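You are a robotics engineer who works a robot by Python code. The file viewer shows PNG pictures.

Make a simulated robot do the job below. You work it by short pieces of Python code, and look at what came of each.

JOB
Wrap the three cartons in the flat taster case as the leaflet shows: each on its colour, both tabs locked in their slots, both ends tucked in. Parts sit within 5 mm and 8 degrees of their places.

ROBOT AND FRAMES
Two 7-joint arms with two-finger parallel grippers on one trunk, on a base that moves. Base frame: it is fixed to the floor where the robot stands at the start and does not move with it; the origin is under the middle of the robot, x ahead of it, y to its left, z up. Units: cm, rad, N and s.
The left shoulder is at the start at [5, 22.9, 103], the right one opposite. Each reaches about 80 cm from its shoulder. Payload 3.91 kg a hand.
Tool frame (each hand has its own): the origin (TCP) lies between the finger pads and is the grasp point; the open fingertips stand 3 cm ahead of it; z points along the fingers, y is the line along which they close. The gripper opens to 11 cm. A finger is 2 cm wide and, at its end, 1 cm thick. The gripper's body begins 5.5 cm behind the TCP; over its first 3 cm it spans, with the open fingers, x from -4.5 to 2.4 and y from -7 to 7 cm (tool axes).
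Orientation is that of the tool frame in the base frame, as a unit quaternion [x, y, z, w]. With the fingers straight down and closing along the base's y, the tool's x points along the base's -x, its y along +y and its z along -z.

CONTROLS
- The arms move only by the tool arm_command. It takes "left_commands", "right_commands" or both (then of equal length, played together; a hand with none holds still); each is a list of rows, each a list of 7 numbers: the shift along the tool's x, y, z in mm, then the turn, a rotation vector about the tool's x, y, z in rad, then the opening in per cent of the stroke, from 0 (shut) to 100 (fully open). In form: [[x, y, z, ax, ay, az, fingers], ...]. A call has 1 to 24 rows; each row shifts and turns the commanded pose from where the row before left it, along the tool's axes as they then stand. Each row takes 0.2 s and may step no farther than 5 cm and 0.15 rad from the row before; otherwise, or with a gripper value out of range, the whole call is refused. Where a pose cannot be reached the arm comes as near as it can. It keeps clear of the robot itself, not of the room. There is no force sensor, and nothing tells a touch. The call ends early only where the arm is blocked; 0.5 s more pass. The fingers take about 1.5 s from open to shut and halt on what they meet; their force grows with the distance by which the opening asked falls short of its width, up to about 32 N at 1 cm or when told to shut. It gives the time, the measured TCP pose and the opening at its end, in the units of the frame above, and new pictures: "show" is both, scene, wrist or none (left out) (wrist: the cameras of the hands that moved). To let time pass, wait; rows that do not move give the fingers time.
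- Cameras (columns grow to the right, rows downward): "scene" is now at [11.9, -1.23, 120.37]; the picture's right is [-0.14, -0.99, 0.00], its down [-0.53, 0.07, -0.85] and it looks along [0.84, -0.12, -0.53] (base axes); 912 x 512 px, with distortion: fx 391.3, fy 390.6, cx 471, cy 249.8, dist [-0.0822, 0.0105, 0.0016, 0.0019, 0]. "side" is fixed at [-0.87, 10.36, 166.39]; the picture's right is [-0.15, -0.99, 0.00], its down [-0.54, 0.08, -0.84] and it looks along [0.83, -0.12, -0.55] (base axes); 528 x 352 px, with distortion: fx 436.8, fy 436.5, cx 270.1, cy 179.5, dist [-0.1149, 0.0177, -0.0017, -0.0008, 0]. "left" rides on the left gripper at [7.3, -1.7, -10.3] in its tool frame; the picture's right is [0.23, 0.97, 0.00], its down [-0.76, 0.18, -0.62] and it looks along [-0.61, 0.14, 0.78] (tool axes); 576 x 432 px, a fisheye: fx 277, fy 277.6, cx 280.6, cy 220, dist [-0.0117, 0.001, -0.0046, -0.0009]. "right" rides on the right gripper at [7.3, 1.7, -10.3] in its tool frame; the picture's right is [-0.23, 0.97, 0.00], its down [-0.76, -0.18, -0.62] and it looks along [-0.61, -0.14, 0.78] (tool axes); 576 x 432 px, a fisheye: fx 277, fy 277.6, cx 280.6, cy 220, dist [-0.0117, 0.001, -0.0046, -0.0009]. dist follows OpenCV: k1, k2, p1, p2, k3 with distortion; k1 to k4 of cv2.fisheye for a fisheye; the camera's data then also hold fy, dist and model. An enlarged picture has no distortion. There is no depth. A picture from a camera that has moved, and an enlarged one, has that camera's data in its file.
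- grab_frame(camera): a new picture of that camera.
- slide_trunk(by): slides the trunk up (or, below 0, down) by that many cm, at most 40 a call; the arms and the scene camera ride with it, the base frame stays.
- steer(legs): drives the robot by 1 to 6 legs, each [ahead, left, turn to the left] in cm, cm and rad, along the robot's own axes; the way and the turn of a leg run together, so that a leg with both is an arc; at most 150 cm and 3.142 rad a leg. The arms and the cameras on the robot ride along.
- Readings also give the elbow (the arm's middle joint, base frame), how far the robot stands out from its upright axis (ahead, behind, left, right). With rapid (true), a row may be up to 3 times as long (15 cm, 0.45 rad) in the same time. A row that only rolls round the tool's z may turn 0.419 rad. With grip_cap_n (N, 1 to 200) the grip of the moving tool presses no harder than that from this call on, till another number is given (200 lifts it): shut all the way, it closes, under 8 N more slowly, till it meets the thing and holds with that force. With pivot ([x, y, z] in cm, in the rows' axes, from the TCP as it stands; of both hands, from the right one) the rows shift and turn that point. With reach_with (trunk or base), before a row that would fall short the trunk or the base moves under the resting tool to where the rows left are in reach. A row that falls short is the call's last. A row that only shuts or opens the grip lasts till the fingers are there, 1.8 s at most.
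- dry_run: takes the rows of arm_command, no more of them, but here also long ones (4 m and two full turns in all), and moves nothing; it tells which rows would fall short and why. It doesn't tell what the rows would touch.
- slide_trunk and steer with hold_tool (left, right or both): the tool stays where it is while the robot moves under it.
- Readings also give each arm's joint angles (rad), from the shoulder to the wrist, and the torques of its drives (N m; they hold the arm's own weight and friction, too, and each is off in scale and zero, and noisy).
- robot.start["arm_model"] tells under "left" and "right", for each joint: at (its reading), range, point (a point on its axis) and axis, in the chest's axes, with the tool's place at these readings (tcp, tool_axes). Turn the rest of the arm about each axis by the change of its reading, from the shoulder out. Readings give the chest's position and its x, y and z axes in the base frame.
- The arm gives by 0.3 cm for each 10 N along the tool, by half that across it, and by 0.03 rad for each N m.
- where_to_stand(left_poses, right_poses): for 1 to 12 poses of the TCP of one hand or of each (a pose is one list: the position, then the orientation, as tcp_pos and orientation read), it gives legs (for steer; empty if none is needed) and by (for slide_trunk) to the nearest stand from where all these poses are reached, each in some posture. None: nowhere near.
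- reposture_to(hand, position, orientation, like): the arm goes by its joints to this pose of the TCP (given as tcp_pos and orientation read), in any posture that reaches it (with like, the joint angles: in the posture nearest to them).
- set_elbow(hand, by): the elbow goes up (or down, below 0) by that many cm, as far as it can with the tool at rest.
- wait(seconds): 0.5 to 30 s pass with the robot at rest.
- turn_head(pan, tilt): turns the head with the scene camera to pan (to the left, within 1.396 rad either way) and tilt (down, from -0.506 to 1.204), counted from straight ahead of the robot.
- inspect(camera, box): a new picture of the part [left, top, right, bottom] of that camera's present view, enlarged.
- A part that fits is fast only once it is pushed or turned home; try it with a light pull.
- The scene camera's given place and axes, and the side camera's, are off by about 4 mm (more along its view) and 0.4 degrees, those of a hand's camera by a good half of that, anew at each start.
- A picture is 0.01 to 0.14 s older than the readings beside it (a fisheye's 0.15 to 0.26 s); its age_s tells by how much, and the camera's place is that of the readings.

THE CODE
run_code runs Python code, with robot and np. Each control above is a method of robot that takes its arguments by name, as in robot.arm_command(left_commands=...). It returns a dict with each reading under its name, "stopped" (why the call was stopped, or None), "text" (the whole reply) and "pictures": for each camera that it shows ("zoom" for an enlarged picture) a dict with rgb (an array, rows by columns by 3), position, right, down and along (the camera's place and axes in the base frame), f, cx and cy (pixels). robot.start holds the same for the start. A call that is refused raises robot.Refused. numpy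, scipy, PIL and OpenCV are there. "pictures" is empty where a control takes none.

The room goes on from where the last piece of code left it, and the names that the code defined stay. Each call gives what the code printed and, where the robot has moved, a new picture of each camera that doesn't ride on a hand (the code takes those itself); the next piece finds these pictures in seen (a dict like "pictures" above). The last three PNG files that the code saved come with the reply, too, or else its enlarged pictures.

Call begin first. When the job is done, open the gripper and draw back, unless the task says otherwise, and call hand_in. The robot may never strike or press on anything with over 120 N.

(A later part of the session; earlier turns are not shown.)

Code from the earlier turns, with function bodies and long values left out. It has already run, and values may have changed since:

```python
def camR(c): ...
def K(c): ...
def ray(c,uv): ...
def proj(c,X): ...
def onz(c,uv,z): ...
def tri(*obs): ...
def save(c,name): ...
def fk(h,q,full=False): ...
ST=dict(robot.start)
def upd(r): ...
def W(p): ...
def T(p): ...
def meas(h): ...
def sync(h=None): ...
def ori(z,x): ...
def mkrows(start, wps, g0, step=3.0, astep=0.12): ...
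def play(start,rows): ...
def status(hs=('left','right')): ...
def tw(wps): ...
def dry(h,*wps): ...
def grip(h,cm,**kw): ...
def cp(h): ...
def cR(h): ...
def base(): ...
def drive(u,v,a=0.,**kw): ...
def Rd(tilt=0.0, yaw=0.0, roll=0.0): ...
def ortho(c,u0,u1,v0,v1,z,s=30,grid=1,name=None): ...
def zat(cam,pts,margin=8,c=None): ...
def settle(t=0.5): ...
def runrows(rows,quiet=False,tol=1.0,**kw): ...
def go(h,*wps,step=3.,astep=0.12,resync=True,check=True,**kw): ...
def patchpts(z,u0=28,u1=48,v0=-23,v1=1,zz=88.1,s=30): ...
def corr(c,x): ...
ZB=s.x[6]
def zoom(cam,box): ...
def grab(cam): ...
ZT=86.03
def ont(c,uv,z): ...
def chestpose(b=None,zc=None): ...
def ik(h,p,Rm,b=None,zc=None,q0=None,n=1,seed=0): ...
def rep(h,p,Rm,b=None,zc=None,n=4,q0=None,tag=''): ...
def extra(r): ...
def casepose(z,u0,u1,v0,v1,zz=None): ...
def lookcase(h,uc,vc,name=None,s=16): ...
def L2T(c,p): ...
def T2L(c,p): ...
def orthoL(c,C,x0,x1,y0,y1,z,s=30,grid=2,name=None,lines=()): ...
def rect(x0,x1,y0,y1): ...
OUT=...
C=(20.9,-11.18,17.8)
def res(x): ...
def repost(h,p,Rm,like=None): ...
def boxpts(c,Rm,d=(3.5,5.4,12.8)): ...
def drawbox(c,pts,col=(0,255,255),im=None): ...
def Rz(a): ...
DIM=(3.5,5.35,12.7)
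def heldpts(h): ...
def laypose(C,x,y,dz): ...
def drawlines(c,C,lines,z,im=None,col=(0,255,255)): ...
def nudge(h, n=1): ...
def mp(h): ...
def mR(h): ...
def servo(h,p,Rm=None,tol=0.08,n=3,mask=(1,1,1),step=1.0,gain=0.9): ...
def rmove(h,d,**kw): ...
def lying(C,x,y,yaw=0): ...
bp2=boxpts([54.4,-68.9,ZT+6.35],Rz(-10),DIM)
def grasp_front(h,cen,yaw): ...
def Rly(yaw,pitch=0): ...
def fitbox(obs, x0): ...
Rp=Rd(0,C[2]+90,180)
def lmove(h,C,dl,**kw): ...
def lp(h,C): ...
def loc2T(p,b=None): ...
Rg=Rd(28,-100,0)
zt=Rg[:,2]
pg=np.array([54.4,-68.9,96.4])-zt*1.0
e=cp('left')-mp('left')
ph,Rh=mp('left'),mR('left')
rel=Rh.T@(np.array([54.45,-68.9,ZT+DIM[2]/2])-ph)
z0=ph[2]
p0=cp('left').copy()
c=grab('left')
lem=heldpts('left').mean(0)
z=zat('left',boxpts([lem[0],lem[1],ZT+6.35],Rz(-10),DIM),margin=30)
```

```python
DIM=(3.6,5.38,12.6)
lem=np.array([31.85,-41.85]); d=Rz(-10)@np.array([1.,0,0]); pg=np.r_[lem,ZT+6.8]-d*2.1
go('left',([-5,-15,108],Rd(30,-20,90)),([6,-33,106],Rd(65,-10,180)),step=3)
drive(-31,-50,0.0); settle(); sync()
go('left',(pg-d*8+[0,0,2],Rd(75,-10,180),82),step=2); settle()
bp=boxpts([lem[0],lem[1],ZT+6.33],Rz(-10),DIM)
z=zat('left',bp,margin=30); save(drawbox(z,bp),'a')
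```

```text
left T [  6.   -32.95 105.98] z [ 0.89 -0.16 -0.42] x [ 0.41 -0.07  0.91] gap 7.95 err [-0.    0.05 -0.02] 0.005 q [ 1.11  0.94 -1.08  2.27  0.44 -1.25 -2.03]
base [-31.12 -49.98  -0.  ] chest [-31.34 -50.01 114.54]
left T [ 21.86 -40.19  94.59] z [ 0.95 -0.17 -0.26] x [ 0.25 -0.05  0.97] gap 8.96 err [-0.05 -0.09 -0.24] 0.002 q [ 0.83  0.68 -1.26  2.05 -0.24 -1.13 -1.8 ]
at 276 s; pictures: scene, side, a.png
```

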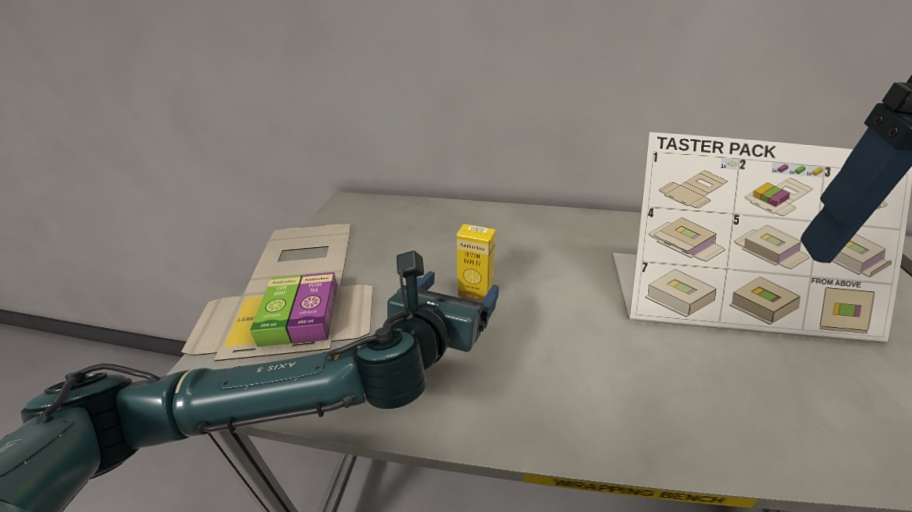

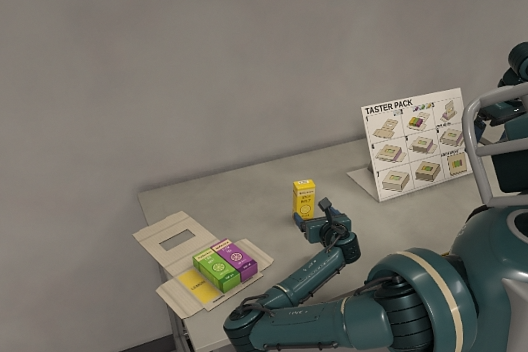

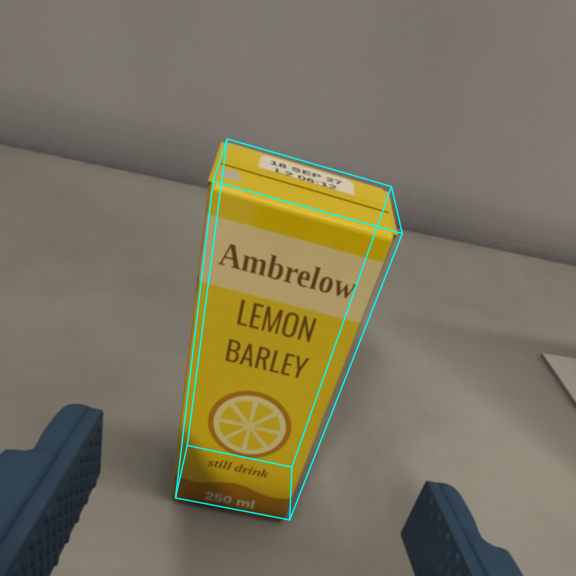

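```python
print(T(ST['left_elbow'])); r=upd(robot.set_elbow(hand='left',by=9)); print(extra(r),T(ST['left_elbow'])); sync('left')
lem=np.array([31.87,-41.72]); pg=np.r_[lem,ZT+6.8]-d*2.1; bp=boxpts([lem[0],lem[1],ZT+6.33],Rz(-10),DIM)
go('left',(pg-d*4+[0,0,0.8],Rd(75,-10,180)),(pg,None),step=1,resync=False); servo('left',pg,Rd(75,-10,180),tol=0.15,n=1); settle(); print(T(ST['left_elbow']))
z=zat('left',bp,margin=30); save(drawbox(z,bp),'a')
```

```text
[-7.21 -9.18 97.86]
[] [ -2.38  -8.55 107.5 ]
left T [ 29.85 -41.37  92.82] z [ 0.95 -0.17 -0.26] x [ 0.25 -0.05  0.97] gap 8.96 err [ 0.05 -0.02 -0.01] 0.002 q [ 1.29  0.56 -1.75  1.71 -0.16 -0.99 -1.4 ]
left servo err [ 0.05 -0.02 -0.01]
[ -0.27 -12.32 106.89]
at 281 s; pictures: scene, side, a.png
```

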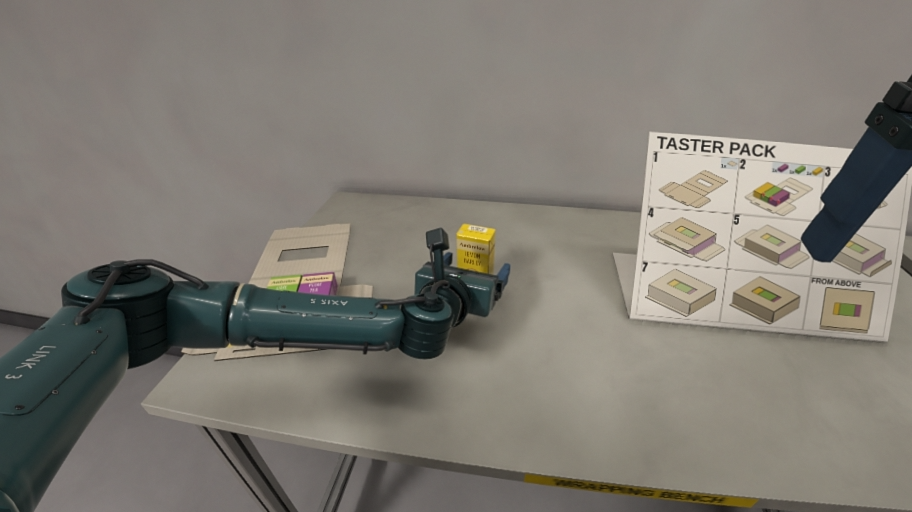

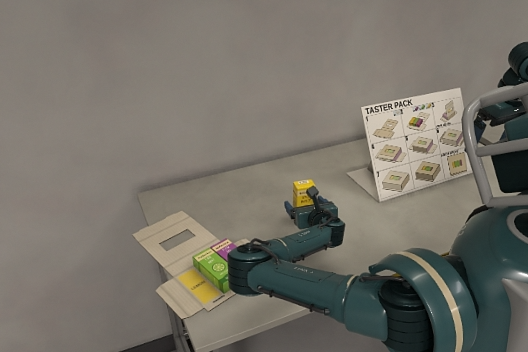

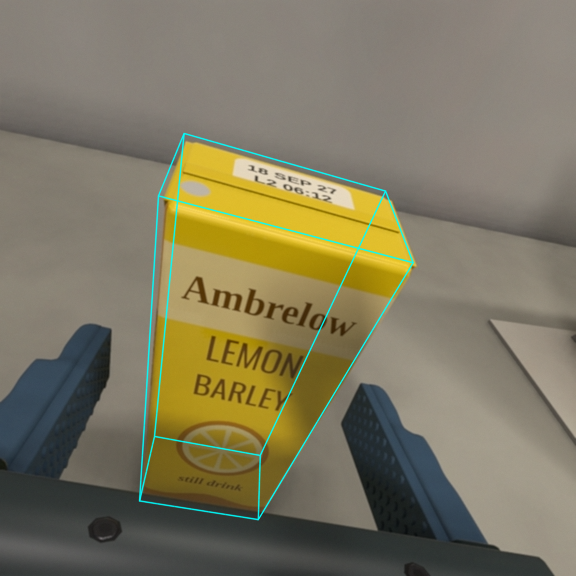

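```python
grip('left',0,grip_cap_n=15); settle()
assert 5.0<ST['left_finger_gap']<5.6
ph,Rh=mp('left'),mR('left'); rel=Rh.T@(np.r_[lem,ZT+6.3]-ph); rel[1]=0
Rr=Rh.T@Rz(-10); Rrel=ori(Rr[:,2]*[1,0,1],Rr[:,0]*[1,0,1]); print(rel)
go('left',(cp('left')+[0,0,5],None),([24,-38,106],Rd(55,0,180)),step=1.5,resync=False)
drive(-26,-22,0.0); upd(robot.turn_head(pan=0.25,tilt=0.72)); sync()
p,Rh=laypose(C,-0.1,7.6,4.5)
go('left',([24,-6,103],Rd(20,10,180)),(p,Rh),resync=False); servo('left',p,Rh,tol=0.12,n=1); settle()
z=zat('scene',L2T(C,[[-9,14,86],[-9,-10,86],[7,14,95],[7,-10,90]])); save(drawlines(z,C,OUT[:6],ZB,drawbox(z,lying(C,-0.1,0),(255,255,0),drawbox(z,heldpts('left'),(255,0,0)))),'a')
```

```text
left T [ 29.84 -41.38  92.82] z [ 0.95 -0.17 -0.26] x [ 0.25 -0.04  0.97] gap 5.37 err [ 0.04 -0.02 -0.01] 0.001 q [ 1.29  0.56 -1.75  1.71 -0.16 -0.99 -1.4 ]
[0.06 0.   2.12]
left T [ 24.   -37.98 106.15] z [ 0.82 -0.   -0.57] x [ 0.57 -0.    0.82] gap 5.37 err [0.   0.02 0.15] 0.004 q [ 1.67  0.67 -1.61  2.    0.71 -1.36 -1.71]
base [-26.52 -21.74   0.01] chest [-26.24 -21.86 114.58]
left T [19.22 -3.97 94.75] z [-0.25 -0.08 -0.97] x [ 0.92  0.3  -0.26] gap 5.37 err [ 0.27 -0.15  0.01] 0.002 q [ 1.48  0.7  -1.5   1.6   1.75 -1.68 -1.92]
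left servo err [-0.03 -0.01 -0.03]
at 295 s; pictures: scene, side, a.png
```

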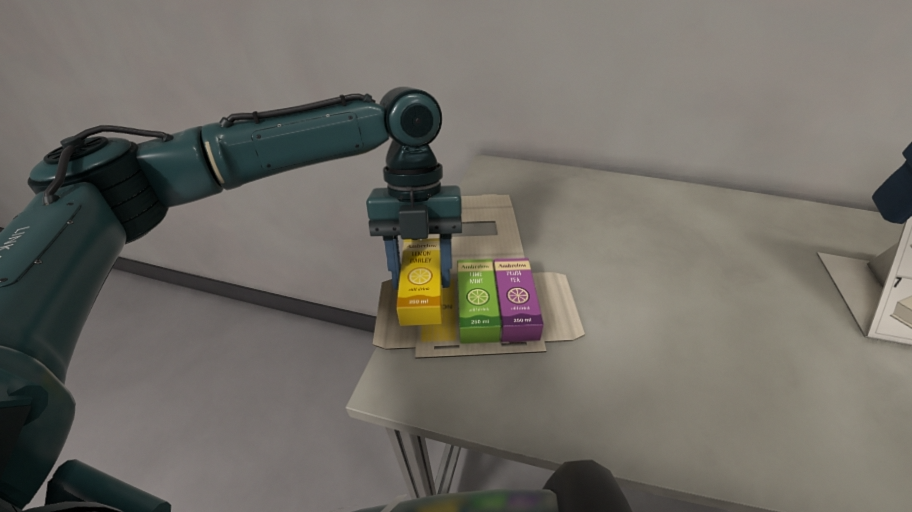

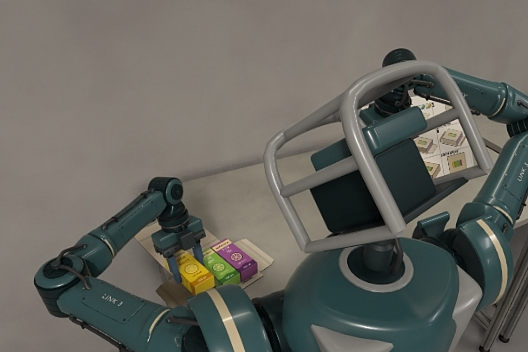

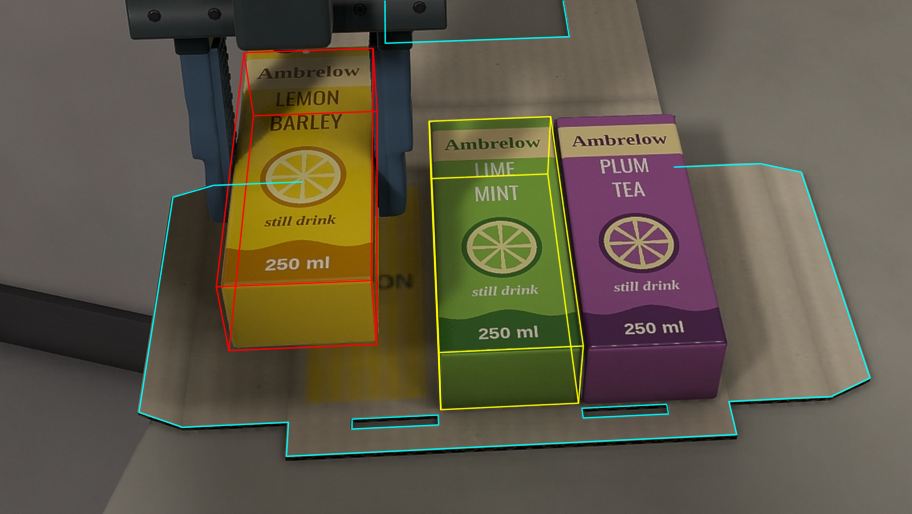

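```python
p,Rh=laypose(C,-0.15,7.5,0.5); go('left',(cp('left')+p-mp('left'),None),step=0.8,resync=False); servo('left',p,Rh,tol=0.1,n=2)
rmove('left',[0,0,-0.58],step=0.25); print(T2L(C,heldpts('left')).mean(0))
grip('left',6.1); settle()
rmove('left',[0,0,7],step=1.0)
go('left',(L2T(C,[0,10,98]),Rd(0,C[2]+30,180),64),(L2T(C,[-0.1,12.2,96]),Rp),step=2.5,resync=False); servo('left',L2T(C,[-0.1,12.2,96]),Rp,tol=0.15,n=1); settle()
z=zat('scene',L2T(C,[[-9,14,86],[-9,-10,86],[7,14,95],[7,-10,90]])); save(drawlines(z,C,OUT[:6],ZB,drawbox(z,lying(C,-0.1,0),(255,255,0),drawbox(z,lying(C,-0.1,7.5),(255,0,0)))),'a')
```

```text
left T [18.82 -3.73 90.86] z [-0.24 -0.08 -0.97] x [ 0.92  0.29 -0.25] gap 5.37 err [ 0.1   0.11 -0.06] 0.005 q [ 1.41  0.7  -1.52  1.6   1.69 -1.62 -1.93]
left servo err [-0.12 -0.    0.04]
left T [18.83 -3.87 90.19] z [-0.25 -0.08 -0.97] x [ 0.92  0.29 -0.26] gap 5.37 err [ 0.09 -0.01 -0.06] 0.004 q [ 1.44  0.7  -1.56  1.6   1.71 -1.59 -1.94]
[-0.23  7.6  88.13]
left T [18.83 -3.89 90.19] z [-0.25 -0.08 -0.97] x [ 0.92  0.29 -0.26] gap 6.09 err [ 0.09 -0.03 -0.06] 0.004 q [ 1.44  0.7  -1.55  1.6   1.71 -1.59 -1.94]
left T [18.75 -3.78 97.01] z [-0.24 -0.08 -0.97] x [ 0.92  0.3  -0.25] gap 6.09 err [ 0.01  0.08 -0.24] 0.004 q [ 1.52  0.71 -1.48  1.62  1.78 -1.71 -1.9 ]
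left T [17.01  0.31 95.92] z [ 0.  0. -1.] x [-0.31  0.95  0.  ] gap 7.06 err [-0.06 -0.1  -0.08] 0.004 q [ 1.54  0.91 -1.54  1.91  1.56 -1.59 -0.26]
left servo err [-0.06 -0.1  -0.08]
at 305 s; pictures: scene, side, a.png
```

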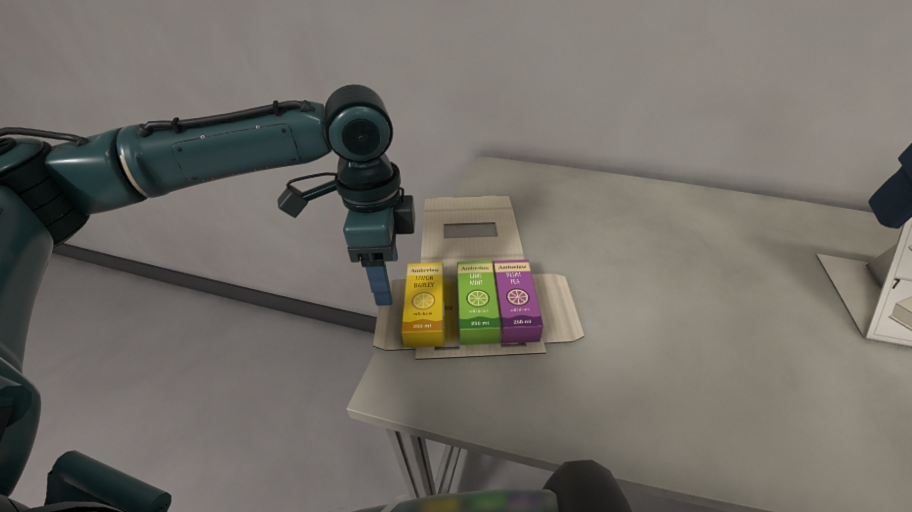

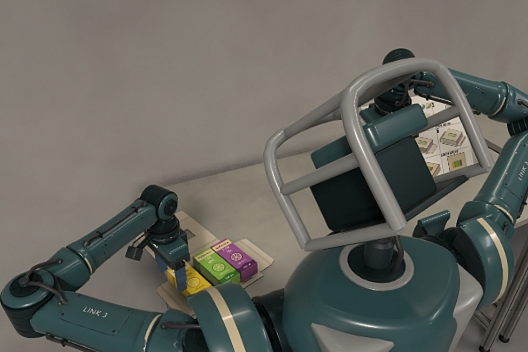

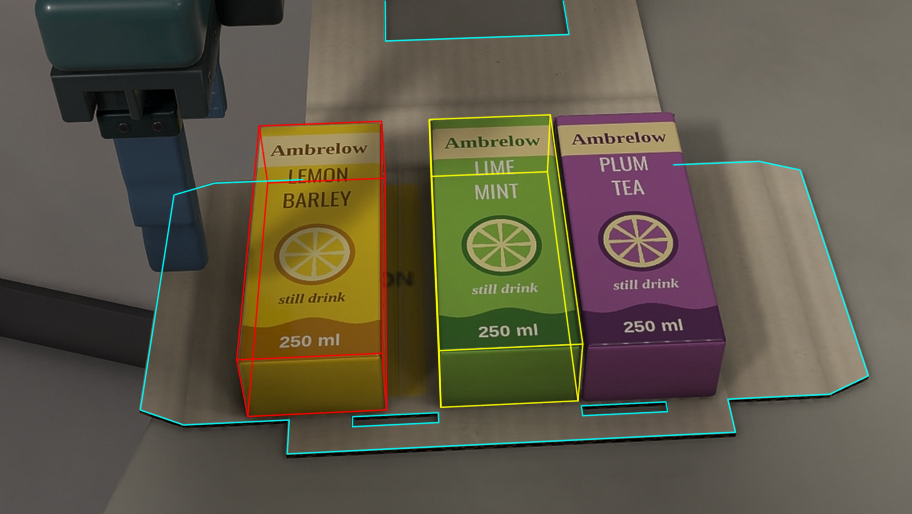

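```python
lmove('left',C,[0,0,-5.6],step=1); print(lp('left',C))
lmove('left',C,[0,9.45-lp('left',C)[1],0],step=0.15); print(lp('left',C))
dy=9.27-lp('left',C)[1]
if dy<-0.05: lmove('left',C,[0,dy,0],step=0.1); print(lp('left',C))
lmove('left',C,[0,1,0]); lmove('left',C,[0,0,8],step=2)
go('left',(L2T(C,[0,2,106]),Rd(0,C[2]+90,180),100),resync=False); settle()
z=zat('scene',L2T(C,[[-9,14,86],[-9,-14,86],[7,14,90],[7,-14,90]])); im=None
for y in (5.545,0,-5.545): im=drawbox(z,lying(C,0,y),(255,255,0),im)
save(drawlines(z,C,OUT[:6],ZB,im),'a')
z=zat('left',L2T(C,[[-9,10,86],[-9,-10,86],[8,10,86],[8,-10,86]])); orthoL(z,C,-10,10,-12,12,ZB+3.63,s=35,name='b',grid=1,lines=[rect(-6.3,6.3,y-2.69,y+2.69) for y in (5.545,0,-5.545)]);
```

```text
left T [17.05  0.32 90.22] z [-0.  0. -1.] x [-0.31  0.95  0.  ] gap 7.06 err [-0.03 -0.09 -0.18] 0.005 q [ 1.43  0.9  -1.59  1.89  1.45 -1.48 -0.26]
[-0.15 12.12 90.22]
left T [17.82 -2.14 90.43] z [-0.  0. -1.] x [-0.3   0.95  0.  ] gap 7.06 err [-0.07 -0.    0.03] 0.004 q [ 1.43  0.82 -1.58  1.85  1.45 -1.49 -0.22]
[-0.17  9.55 90.43]
left T [18.01 -2.43 90.55] z [-0.  0. -1.] x [-0.31  0.95  0.  ] gap 7.06 err [ 0.03 -0.02  0.15] 0.003 q [ 1.43  0.81 -1.58  1.84  1.45 -1.49 -0.22]
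[-0.08  9.22 90.55]
left T [17.76 -1.45 90.44] z [-0.  0. -1.] x [-0.31  0.95  0.  ] gap 7.06 err [0.09 0.01 0.04] 0.003 q [ 1.43  0.84 -1.58  1.86  1.44 -1.49 -0.24]
left T [17.53 -1.5  98.37] z [-0.  0. -1.] x [-0.31  0.95  0.  ] gap 7.06 err [-0.14 -0.05 -0.03] 0.003 q [ 1.56  0.85 -1.5   1.89  1.58 -1.63 -0.23]
left T [ 20.02  -9.41 106.07] z [-0.  0. -1.] x [-0.31  0.95  0.  ] gap 10.97 err [-0.26 -0.14  0.07] 0.004 q [ 1.68  0.56 -1.42  1.67  1.69 -1.77 -0.14]
at 315 s; pictures: scene, side, a.png, b.png
```

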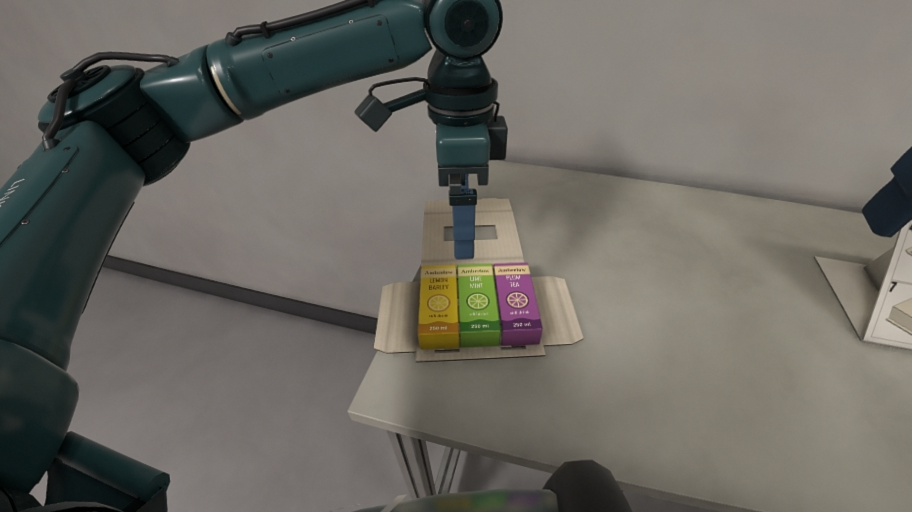

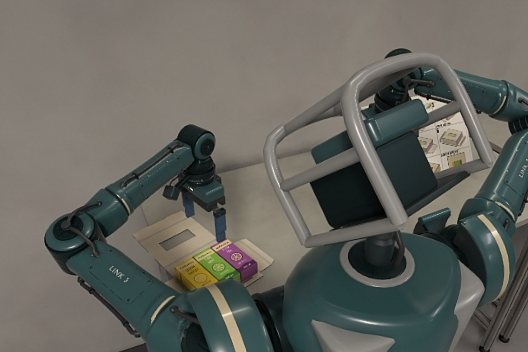

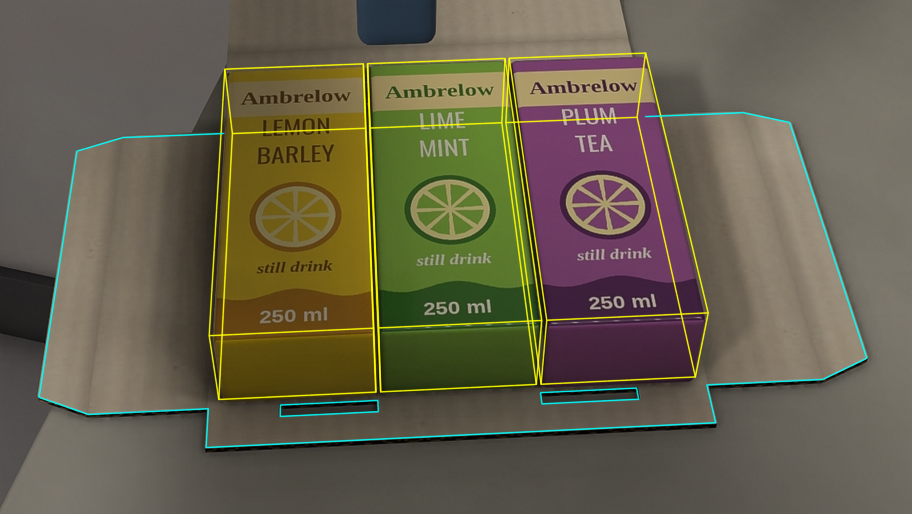

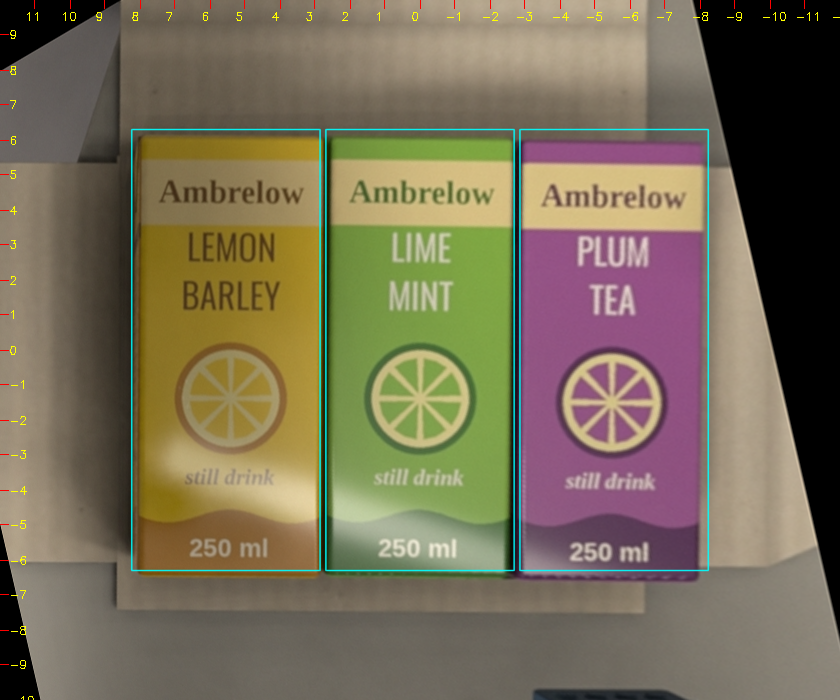

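```python
ZM=ZB+0.03-0.15   # mid-plane of the base board
X1,H1,L2=6.55,4.42,13.5
def lidpose(a1,a2,s=11.3,y=9.8,off=0.):
    A=np.radians(a1);B=np.radians(a1+a2)
    d=np.array([np.cos(B),0,np.sin(B)]); n=np.array([-np.sin(B),0,np.cos(B)])
    p=np.array([X1+H1*np.cos(A),y,ZM+H1*np.sin(A)])+d*s+n*off
    return L2T(C,p),Rz(C[2])@ori([0,-1,0],d)
path=[(0,0),(30,0),(60,0),(90,0),(90,30),(90,65)]
for b,zc in (([-24,0,0],108),([-24,2,0],112),([-25,5,-0.15],110)):
  for q0 in ([1.2,.5,-1.3,1,-.2,1.2,0.],[1.2,.5,-1.3,1,2.6,-1.2,-2.5],[1.2,.5,-1.3,1,2.6,-1.2,2.5]):
    q=q0; out=[]
    for a in path:
        e,m,q,pts=ik('left',*lidpose(*a),b,zc,q0=q); out.append((round(e,1),round(m,2)))
        if a in(path[0],path[-1]): print('   ',q,pts[3].round(0))
    print(b,zc,[(float(a),float(c)) for a,c in out])
```

```text
[ 0.99  0.41 -1.13  0.9  -0.36  0.85 -0.25] [ 6. 34. 93.]
    [ 0.51  0.64 -0.86  2.2  -1.9   0.39 -1.49] [-5. 40. 86.]
[-24, 0, 0] 108 [(0.0, 0.81), (0.0, 0.93), (0.0, 0.92), (0.0, 0.59), (0.0, 0.4), (0.0, 0.32)]
    [ 0.73  0.04 -0.08  0.9   1.63 -1.22 -3.  ] [ 3. 24. 86.]
    [ 1.26  0.81 -1.7   2.2  -1.13 -0.23 -1.95] [  3.  44. 101.]
[-24, 0, 0] 108 [(2.2, 0.0), (8.6, 0.0), (14.8, 0.0), (21.7, 0.0), (0.0, 0.4), (0.0, 0.32)]
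    [ 0.9   0.35 -0.87  0.9   2.48 -0.9   3.  ] [ 5. 32. 91.]
    [ 1.27  0.81 -1.71  2.2   2.01  0.23  1.2 ] [  3.  44. 101.]
[-24, 0, 0] 108 [(0.4, 0.0), (0.0, 0.19), (0.0, 0.43), (0.0, 0.59), (0.0, 0.4), (0.0, 0.32)]
    [ 0.96  0.3  -1.13  0.74 -0.34  0.9  -0.35] [ 6. 32. 95.]
    [ 1.11  0.73 -1.66  2.11 -1.23 -0.23 -1.97] [  3.  44. 101.]
[-24, 2, 0] 112 [(0.0, 0.7), (0.0, 0.85), (0.0, 0.98), (0.0, 0.63), (0.0, 0.46), (0.0, 0.41)]
    [ 0.75 -0.02 -0.03  0.74  1.61 -1.22 -3.  ] [ 4. 24. 91.]
    [ 1.11  0.73 -1.66  2.11 -1.22 -0.23 -1.97] [  3.  44. 101.]
[-24, 2, 0] 112 [(6.8, 0.0), (12.1, 0.0), (18.1, 0.0), (25.0, 0.0), (0.0, 0.46), (0.0, 0.41)]
    [ 0.81  0.17 -0.59  0.74  2.19 -1.02  2.98] [ 4. 29. 92.]
    [ 0.36  0.5  -0.8   2.11  1.3  -0.44  1.4 ] [-8. 39. 86.]
[-24, 2, 0] 112 [(0.0, 0.02), (0.0, 0.25), (0.0, 0.48), (0.0, 0.63), (0.0, 0.46), (0.0, 0.41)]
    [ 0.91  0.51 -1.09  1.   -0.3   0.73 -0.32] [ 8. 37. 93.]
    [ 1.27  0.8  -1.79  2.19 -0.96 -0.42 -2.13] [  8.  44. 103.]
[-25, 5, -0.15] 110 [(0.0, 0.91), (0.0, 1.03), (0.0, 0.85), (0.0, 0.54), (0.0, 0.37), (0.0, 0.32)]
    [ 0.63  0.08 -0.01  1.    1.62 -1.14 -3.  ] [ 3. 26. 86.]
    [ 1.27  0.8  -1.79  2.19 -0.96 -0.42 -2.13] [  8.  44. 103.]
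[-25, 5, -0.15] 110 [(2.0, 0.0), (8.2, 0.0), (13.9, 0.0), (0.0, 0.54), (0.0, 0.37), (0.0, 0.32)]
    [ 0.78  0.43 -0.77  1.    2.45 -0.8   3.  ] [ 6. 35. 91.]
    [ 1.24  0.8  -1.76  2.19  2.19  0.4   0.98] [  8.  44. 102.]
[-25, 5, -0.15] 110 [(0.1, 0.0), (0.0, 0.22), (0.0, 0.46), (0.0, 0.54), (0.0, 0.37), (0.0, 0.32)]
at 315 s; pictures: none, as the robot has not moved
```

```python
drive(-26,0,0.0); upd(robot.slide_trunk(by=-4)); sync()
go('left',([22,32,104],Rd(0,C[2]+90,180),30))
p,Rm=lidpose(0,0,y=28); p[2]=100
q=rep('left',p,Rm,n=1,q0=[1.2,.8,-1.3,1.3,-.3,.9,-.3])
repost('left',p,Rm,q); upd(robot.turn_head(pan=-0.05,tilt=0.62)); print(T(ST['left_elbow']))
```

```text
base [-25.58   0.25   0.01] chest [-25.8    0.15 115.64]
left T [ 21.77  32.05 103.82] z [-0. -0. -1.] x [-0.31  0.95  0.  ] gap 7.38 err [-0.23  0.05 -0.18] 0.003 q [ 1.68  0.98 -1.38  1.61  1.65 -1.86 -0.61]
 left err 0.00 mar 0.99 [ 1.08  0.87 -1.11  1.19 -0.28  1.01 -0.07] elbow [ -2.  46. 102.] wrist [ 28.  40. 100.]
left T [ 33.49  22.32 100.  ] z [ 0.3  -0.95 -0.  ] x [0.95 0.3  0.  ] gap 3.29 err [0. 0. 0.] 0.0 q [ 1.11  0.88 -1.19  1.18 -0.22  1.02 -0.1 ]
[ -1.36  45.69 103.1 ]
at 326 s; pictures: scene, side
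```

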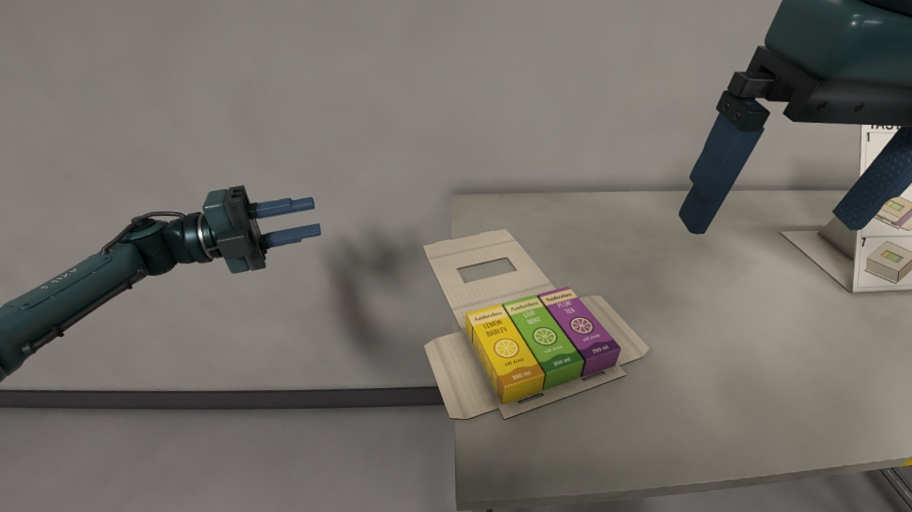

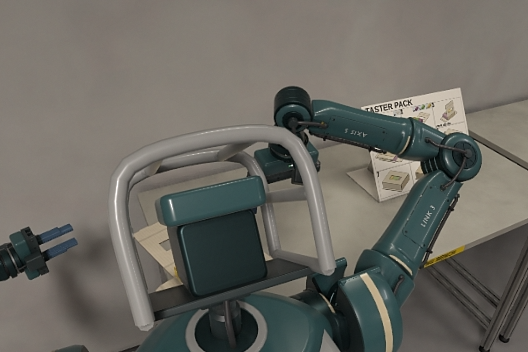

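```python
p,Rm=lidpose(0,0,y=20); go('left',(p,Rm,20)); p,Rm=lidpose(0,0,y=13.5); go('left',(p,Rm),step=1.5); servo('left',p,Rm,tol=0.12,n=2); settle()
dry('left',lidpose(0,0),*[lidpose(a,0) for a in (20,40,60,80,90)],*[lidpose(90,a) for a in (20,40,55,65)])
z=zat('left',L2T(C,[[14,9,84],[25,9,84],[14,9,90],[25,9,90],[20,14,86]]),margin=10); save(drawlines(z,C,[[(6.5,8.58),(24.5,8.58)]],ZB),'a')
z=zat('scene',L2T(C,[[10,18,84],[30,18,84],[10,-2,90],[30,-2,90]])); save(z,'b')
```

```text
left T [36.02 14.56 86.45] z [ 0.31 -0.95  0.  ] x [ 0.95  0.31 -0.  ] gap 2.14 err [ 0.03 -0.11  0.22] 0.003 q [ 0.96  0.53 -1.17  0.8  -0.24  1.07 -0.36]
left T [38.06  8.75 85.88] z [ 0.31 -0.95  0.  ] x [ 0.95  0.31 -0.  ] gap 2.14 err [ 0.09  0.27 -0.35] 0.001 q [ 1.    0.36 -1.18  0.65 -0.26  1.04 -0.38]
left servo err [ 0.01 -0.01  0.02]
every row is in reach
at 330 s; pictures: scene, side, a.png, b.png
```

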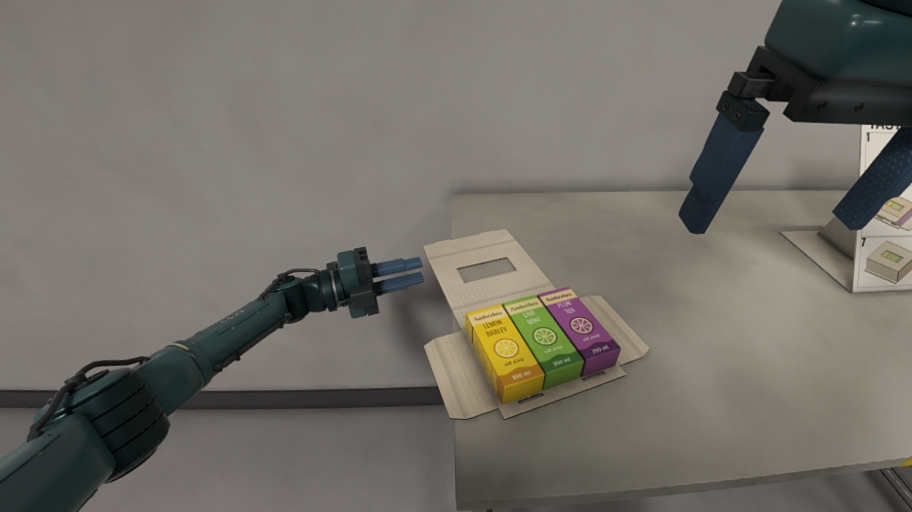

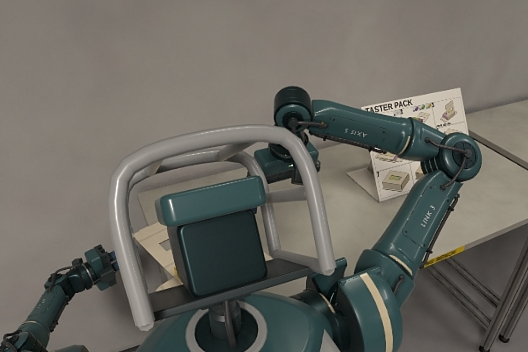

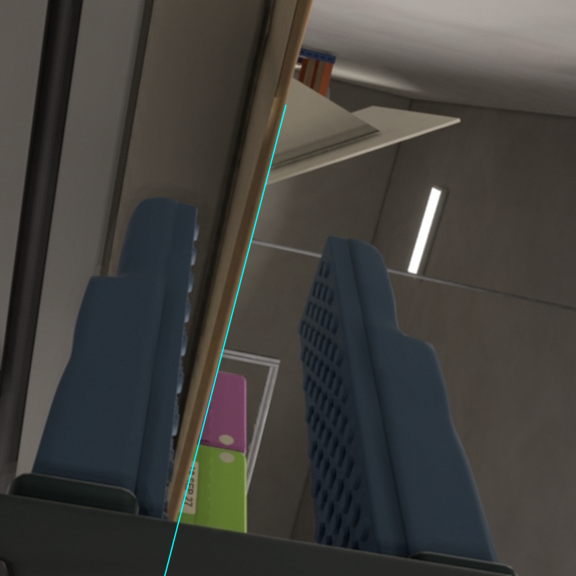

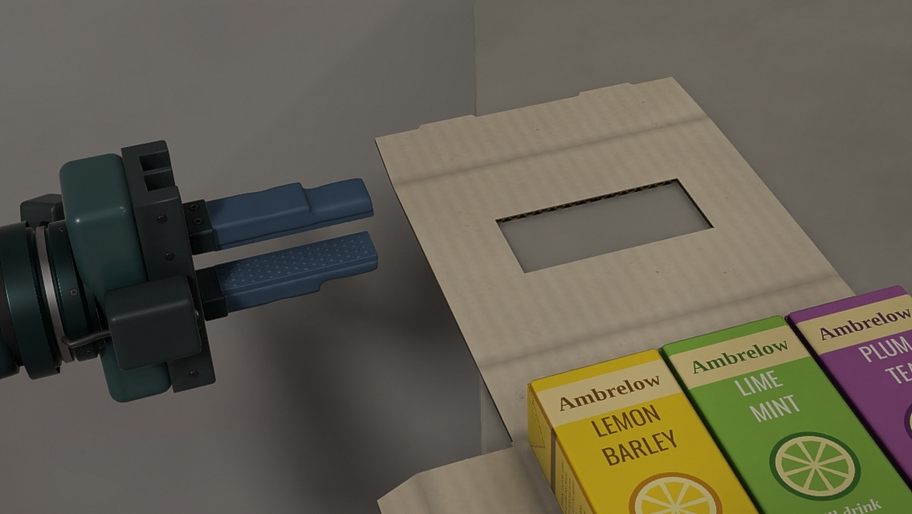

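```python
def follow(h,poses,e=None,**kw):
    e=cp(h)-mp(h) if e is None else e
    kw.setdefault('step',1.0); kw.setdefault('astep',0.06)
    return go(h,*[(p[0]+e,*p[1:]) for p in poses],resync=False,check=False,**kw)
def side_lines(a1,a2,a3,y=8.58):
    pts=[np.array([X1,y,ZM])]; a=0
    for L,da in ((H1,a1),(L2,a2),(4.25,a3)):
        a+=np.radians(da); pts.append(pts[-1]+L*np.array([np.cos(a),0,np.sin(a)]))
    return np.array(pts)
follow('left',[lidpose(0,0,y=9.6)],step=0.6); grip('left',1.0)
e0=cp('left')-mp('left')+ (mp('left')-lidpose(0,0,y=9.6)[0])*0
follow('left',[lidpose(a,0,y=9.6) for a in (10,20,30)]); settle()
z=zat('scene',L2T(C,[[-9,15,86],[-9,-15,86],[28,12,98],[28,-10,98]])); save(drawlines(z,C,OUT[:3]+OUT[4:6]+[side_lines(30,0,0),side_lines(30,0,0,-8.58)],ZB),'b')
save(grab('left'),'a')
```

```text
left T [39.15  4.64 86.13] z [ 0.3  -0.95 -0.  ] x [ 0.95  0.3  -0.  ] gap 2.14 err [ 0.1  -0.05 -0.4 ] 0.002 q [ 1.03  0.24 -1.18  0.54 -0.28  1.02 -0.38]
left T [39.15  4.66 86.12] z [ 0.31 -0.95  0.  ] x [ 0.95  0.31 -0.  ] gap 0.93 err [ 0.09 -0.03 -0.41] 0.003 q [ 1.03  0.24 -1.18  0.54 -0.28  1.02 -0.38]
left T [37.22  4.13 94.22] z [ 0.31 -0.95 -0.  ] x [0.82 0.27 0.5 ] gap 0.94 err [ 0.15 -0.02 -0.27] 0.01 q [ 1.03  0.45 -1.13  1.04 -0.41  0.76 -0.65]
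at 336 s; pictures: scene, side, b.png, a.png
```

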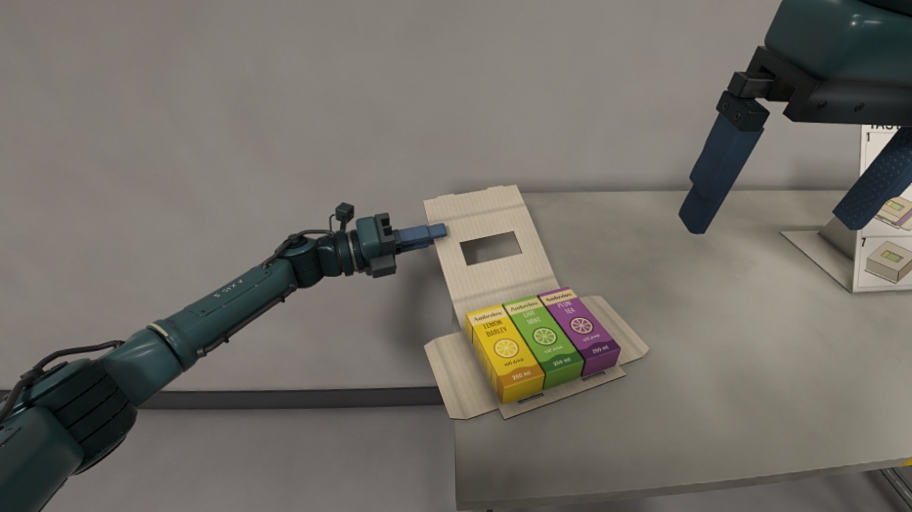

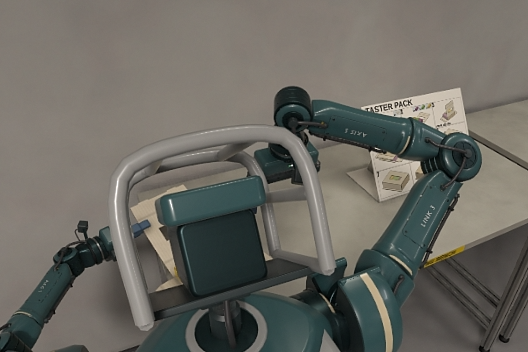

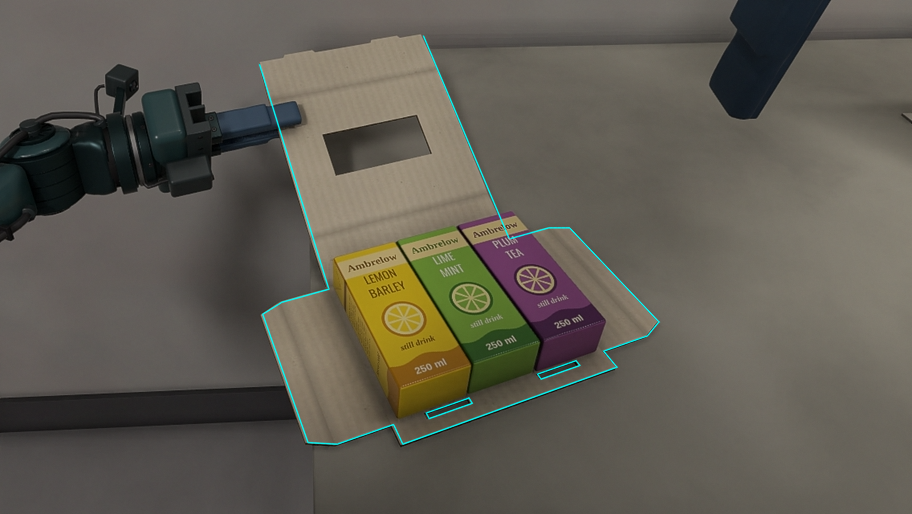

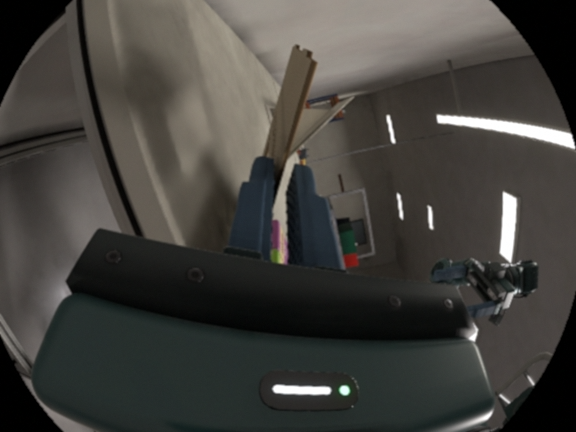

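```python
follow('left',[lidpose(a,0,y=9.6) for a in (40,50,60,70,80,90)]); settle()
BOX=L2T(C,[[-9,15,86],[-9,-15,86],[14,12,110],[14,-10,110],[20,10,90]])
z=zat('scene',BOX); save(drawlines(z,C,OUT[:3]+OUT[4:6]+[side_lines(90,0,0),side_lines(90,0,0,-8.58)],ZB),'a')
grip('left',11); settle(1.5)
z=zat('scene',BOX); save(drawlines(z,C,OUT[:3]+OUT[4:6]+[side_lines(a,0,0) for a in (90,80,70)],ZB),'b')
save(grab('left'),'c')
```

```text
left T [ 24.05  -0.16 102.  ] z [ 0.31 -0.95  0.  ] x [0. 0. 1.] gap 0.94 err [ 0.01 -0.12 -0.25] 0.006 q [ 1.02  0.72 -1.17  1.83 -0.82  0.28 -1.12]
left T [ 24.07  -0.16 101.95] z [ 0.31 -0.95 -0.  ] x [0. 0. 1.] gap 11.01 err [ 0.04 -0.11 -0.3 ] 0.007 q [ 1.02  0.72 -1.16  1.83 -0.82  0.28 -1.12]
at 343 s; pictures: scene, side, a.png, b.png, c.png
```

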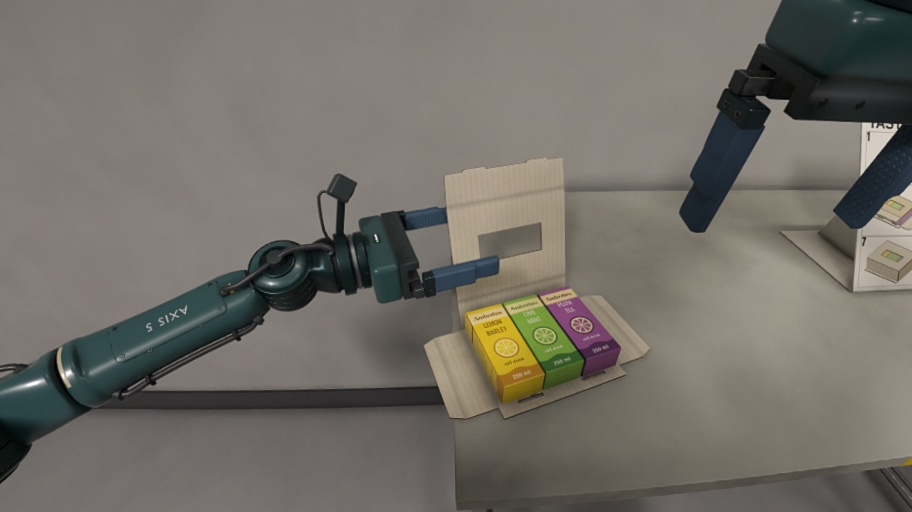

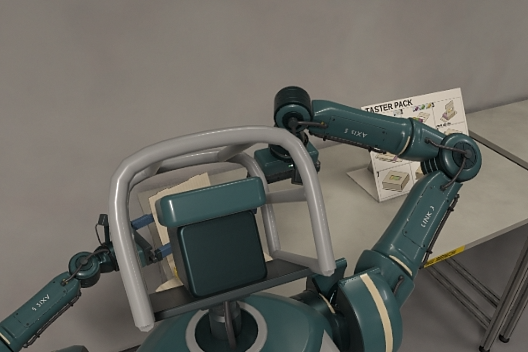

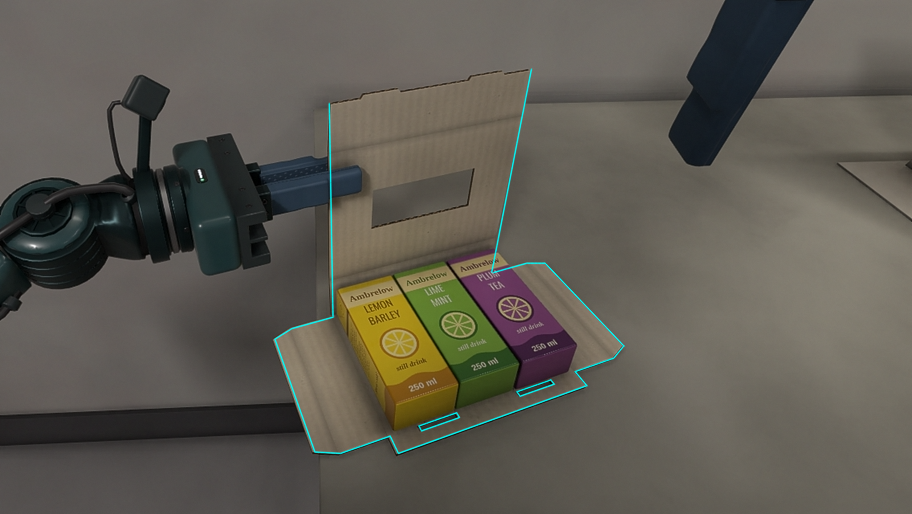

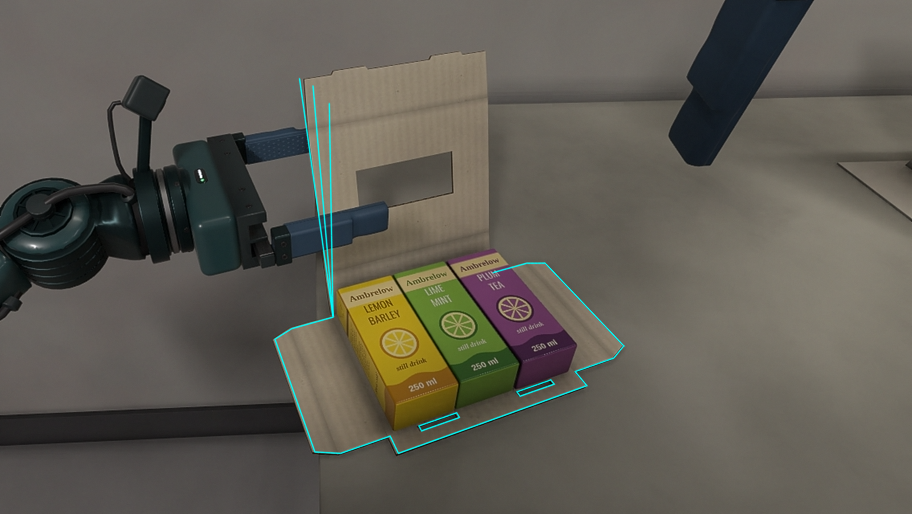

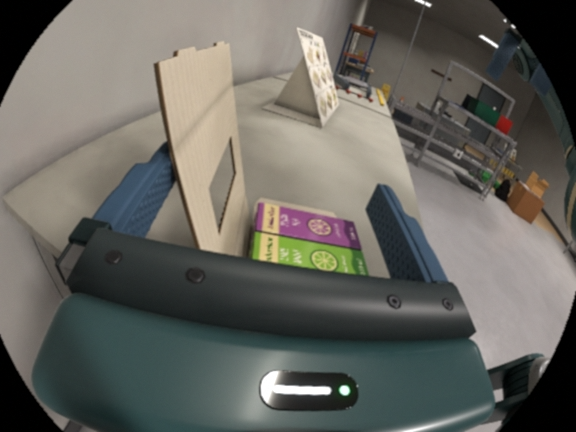

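```python
follow('left',[lidpose(a,0,y=9.6) for a in (80,70,62)]); settle(1.5)
z=zat('scene',BOX); save(drawlines(z,C,OUT[:3]+OUT[4:6]+[side_lines(a,0,0,y) for a in (70,60,50,40) for y in (8.58,-8.58)],ZB),'b')
save(drawlines(grab('left'),C,[side_lines(a,0,0) for a in (70,60,50,40)],ZB),'c')
```

```text
left T [ 31.35   2.32 100.12] z [ 0.31 -0.95  0.  ] x [0.45 0.15 0.88] gap 11.0 err [ 0.16 -0.01 -0.28] 0.005 q [ 1.02  0.61 -1.1   1.48 -0.59  0.52 -0.93]
at 347 s; pictures: scene, side, b.png, c.png
```

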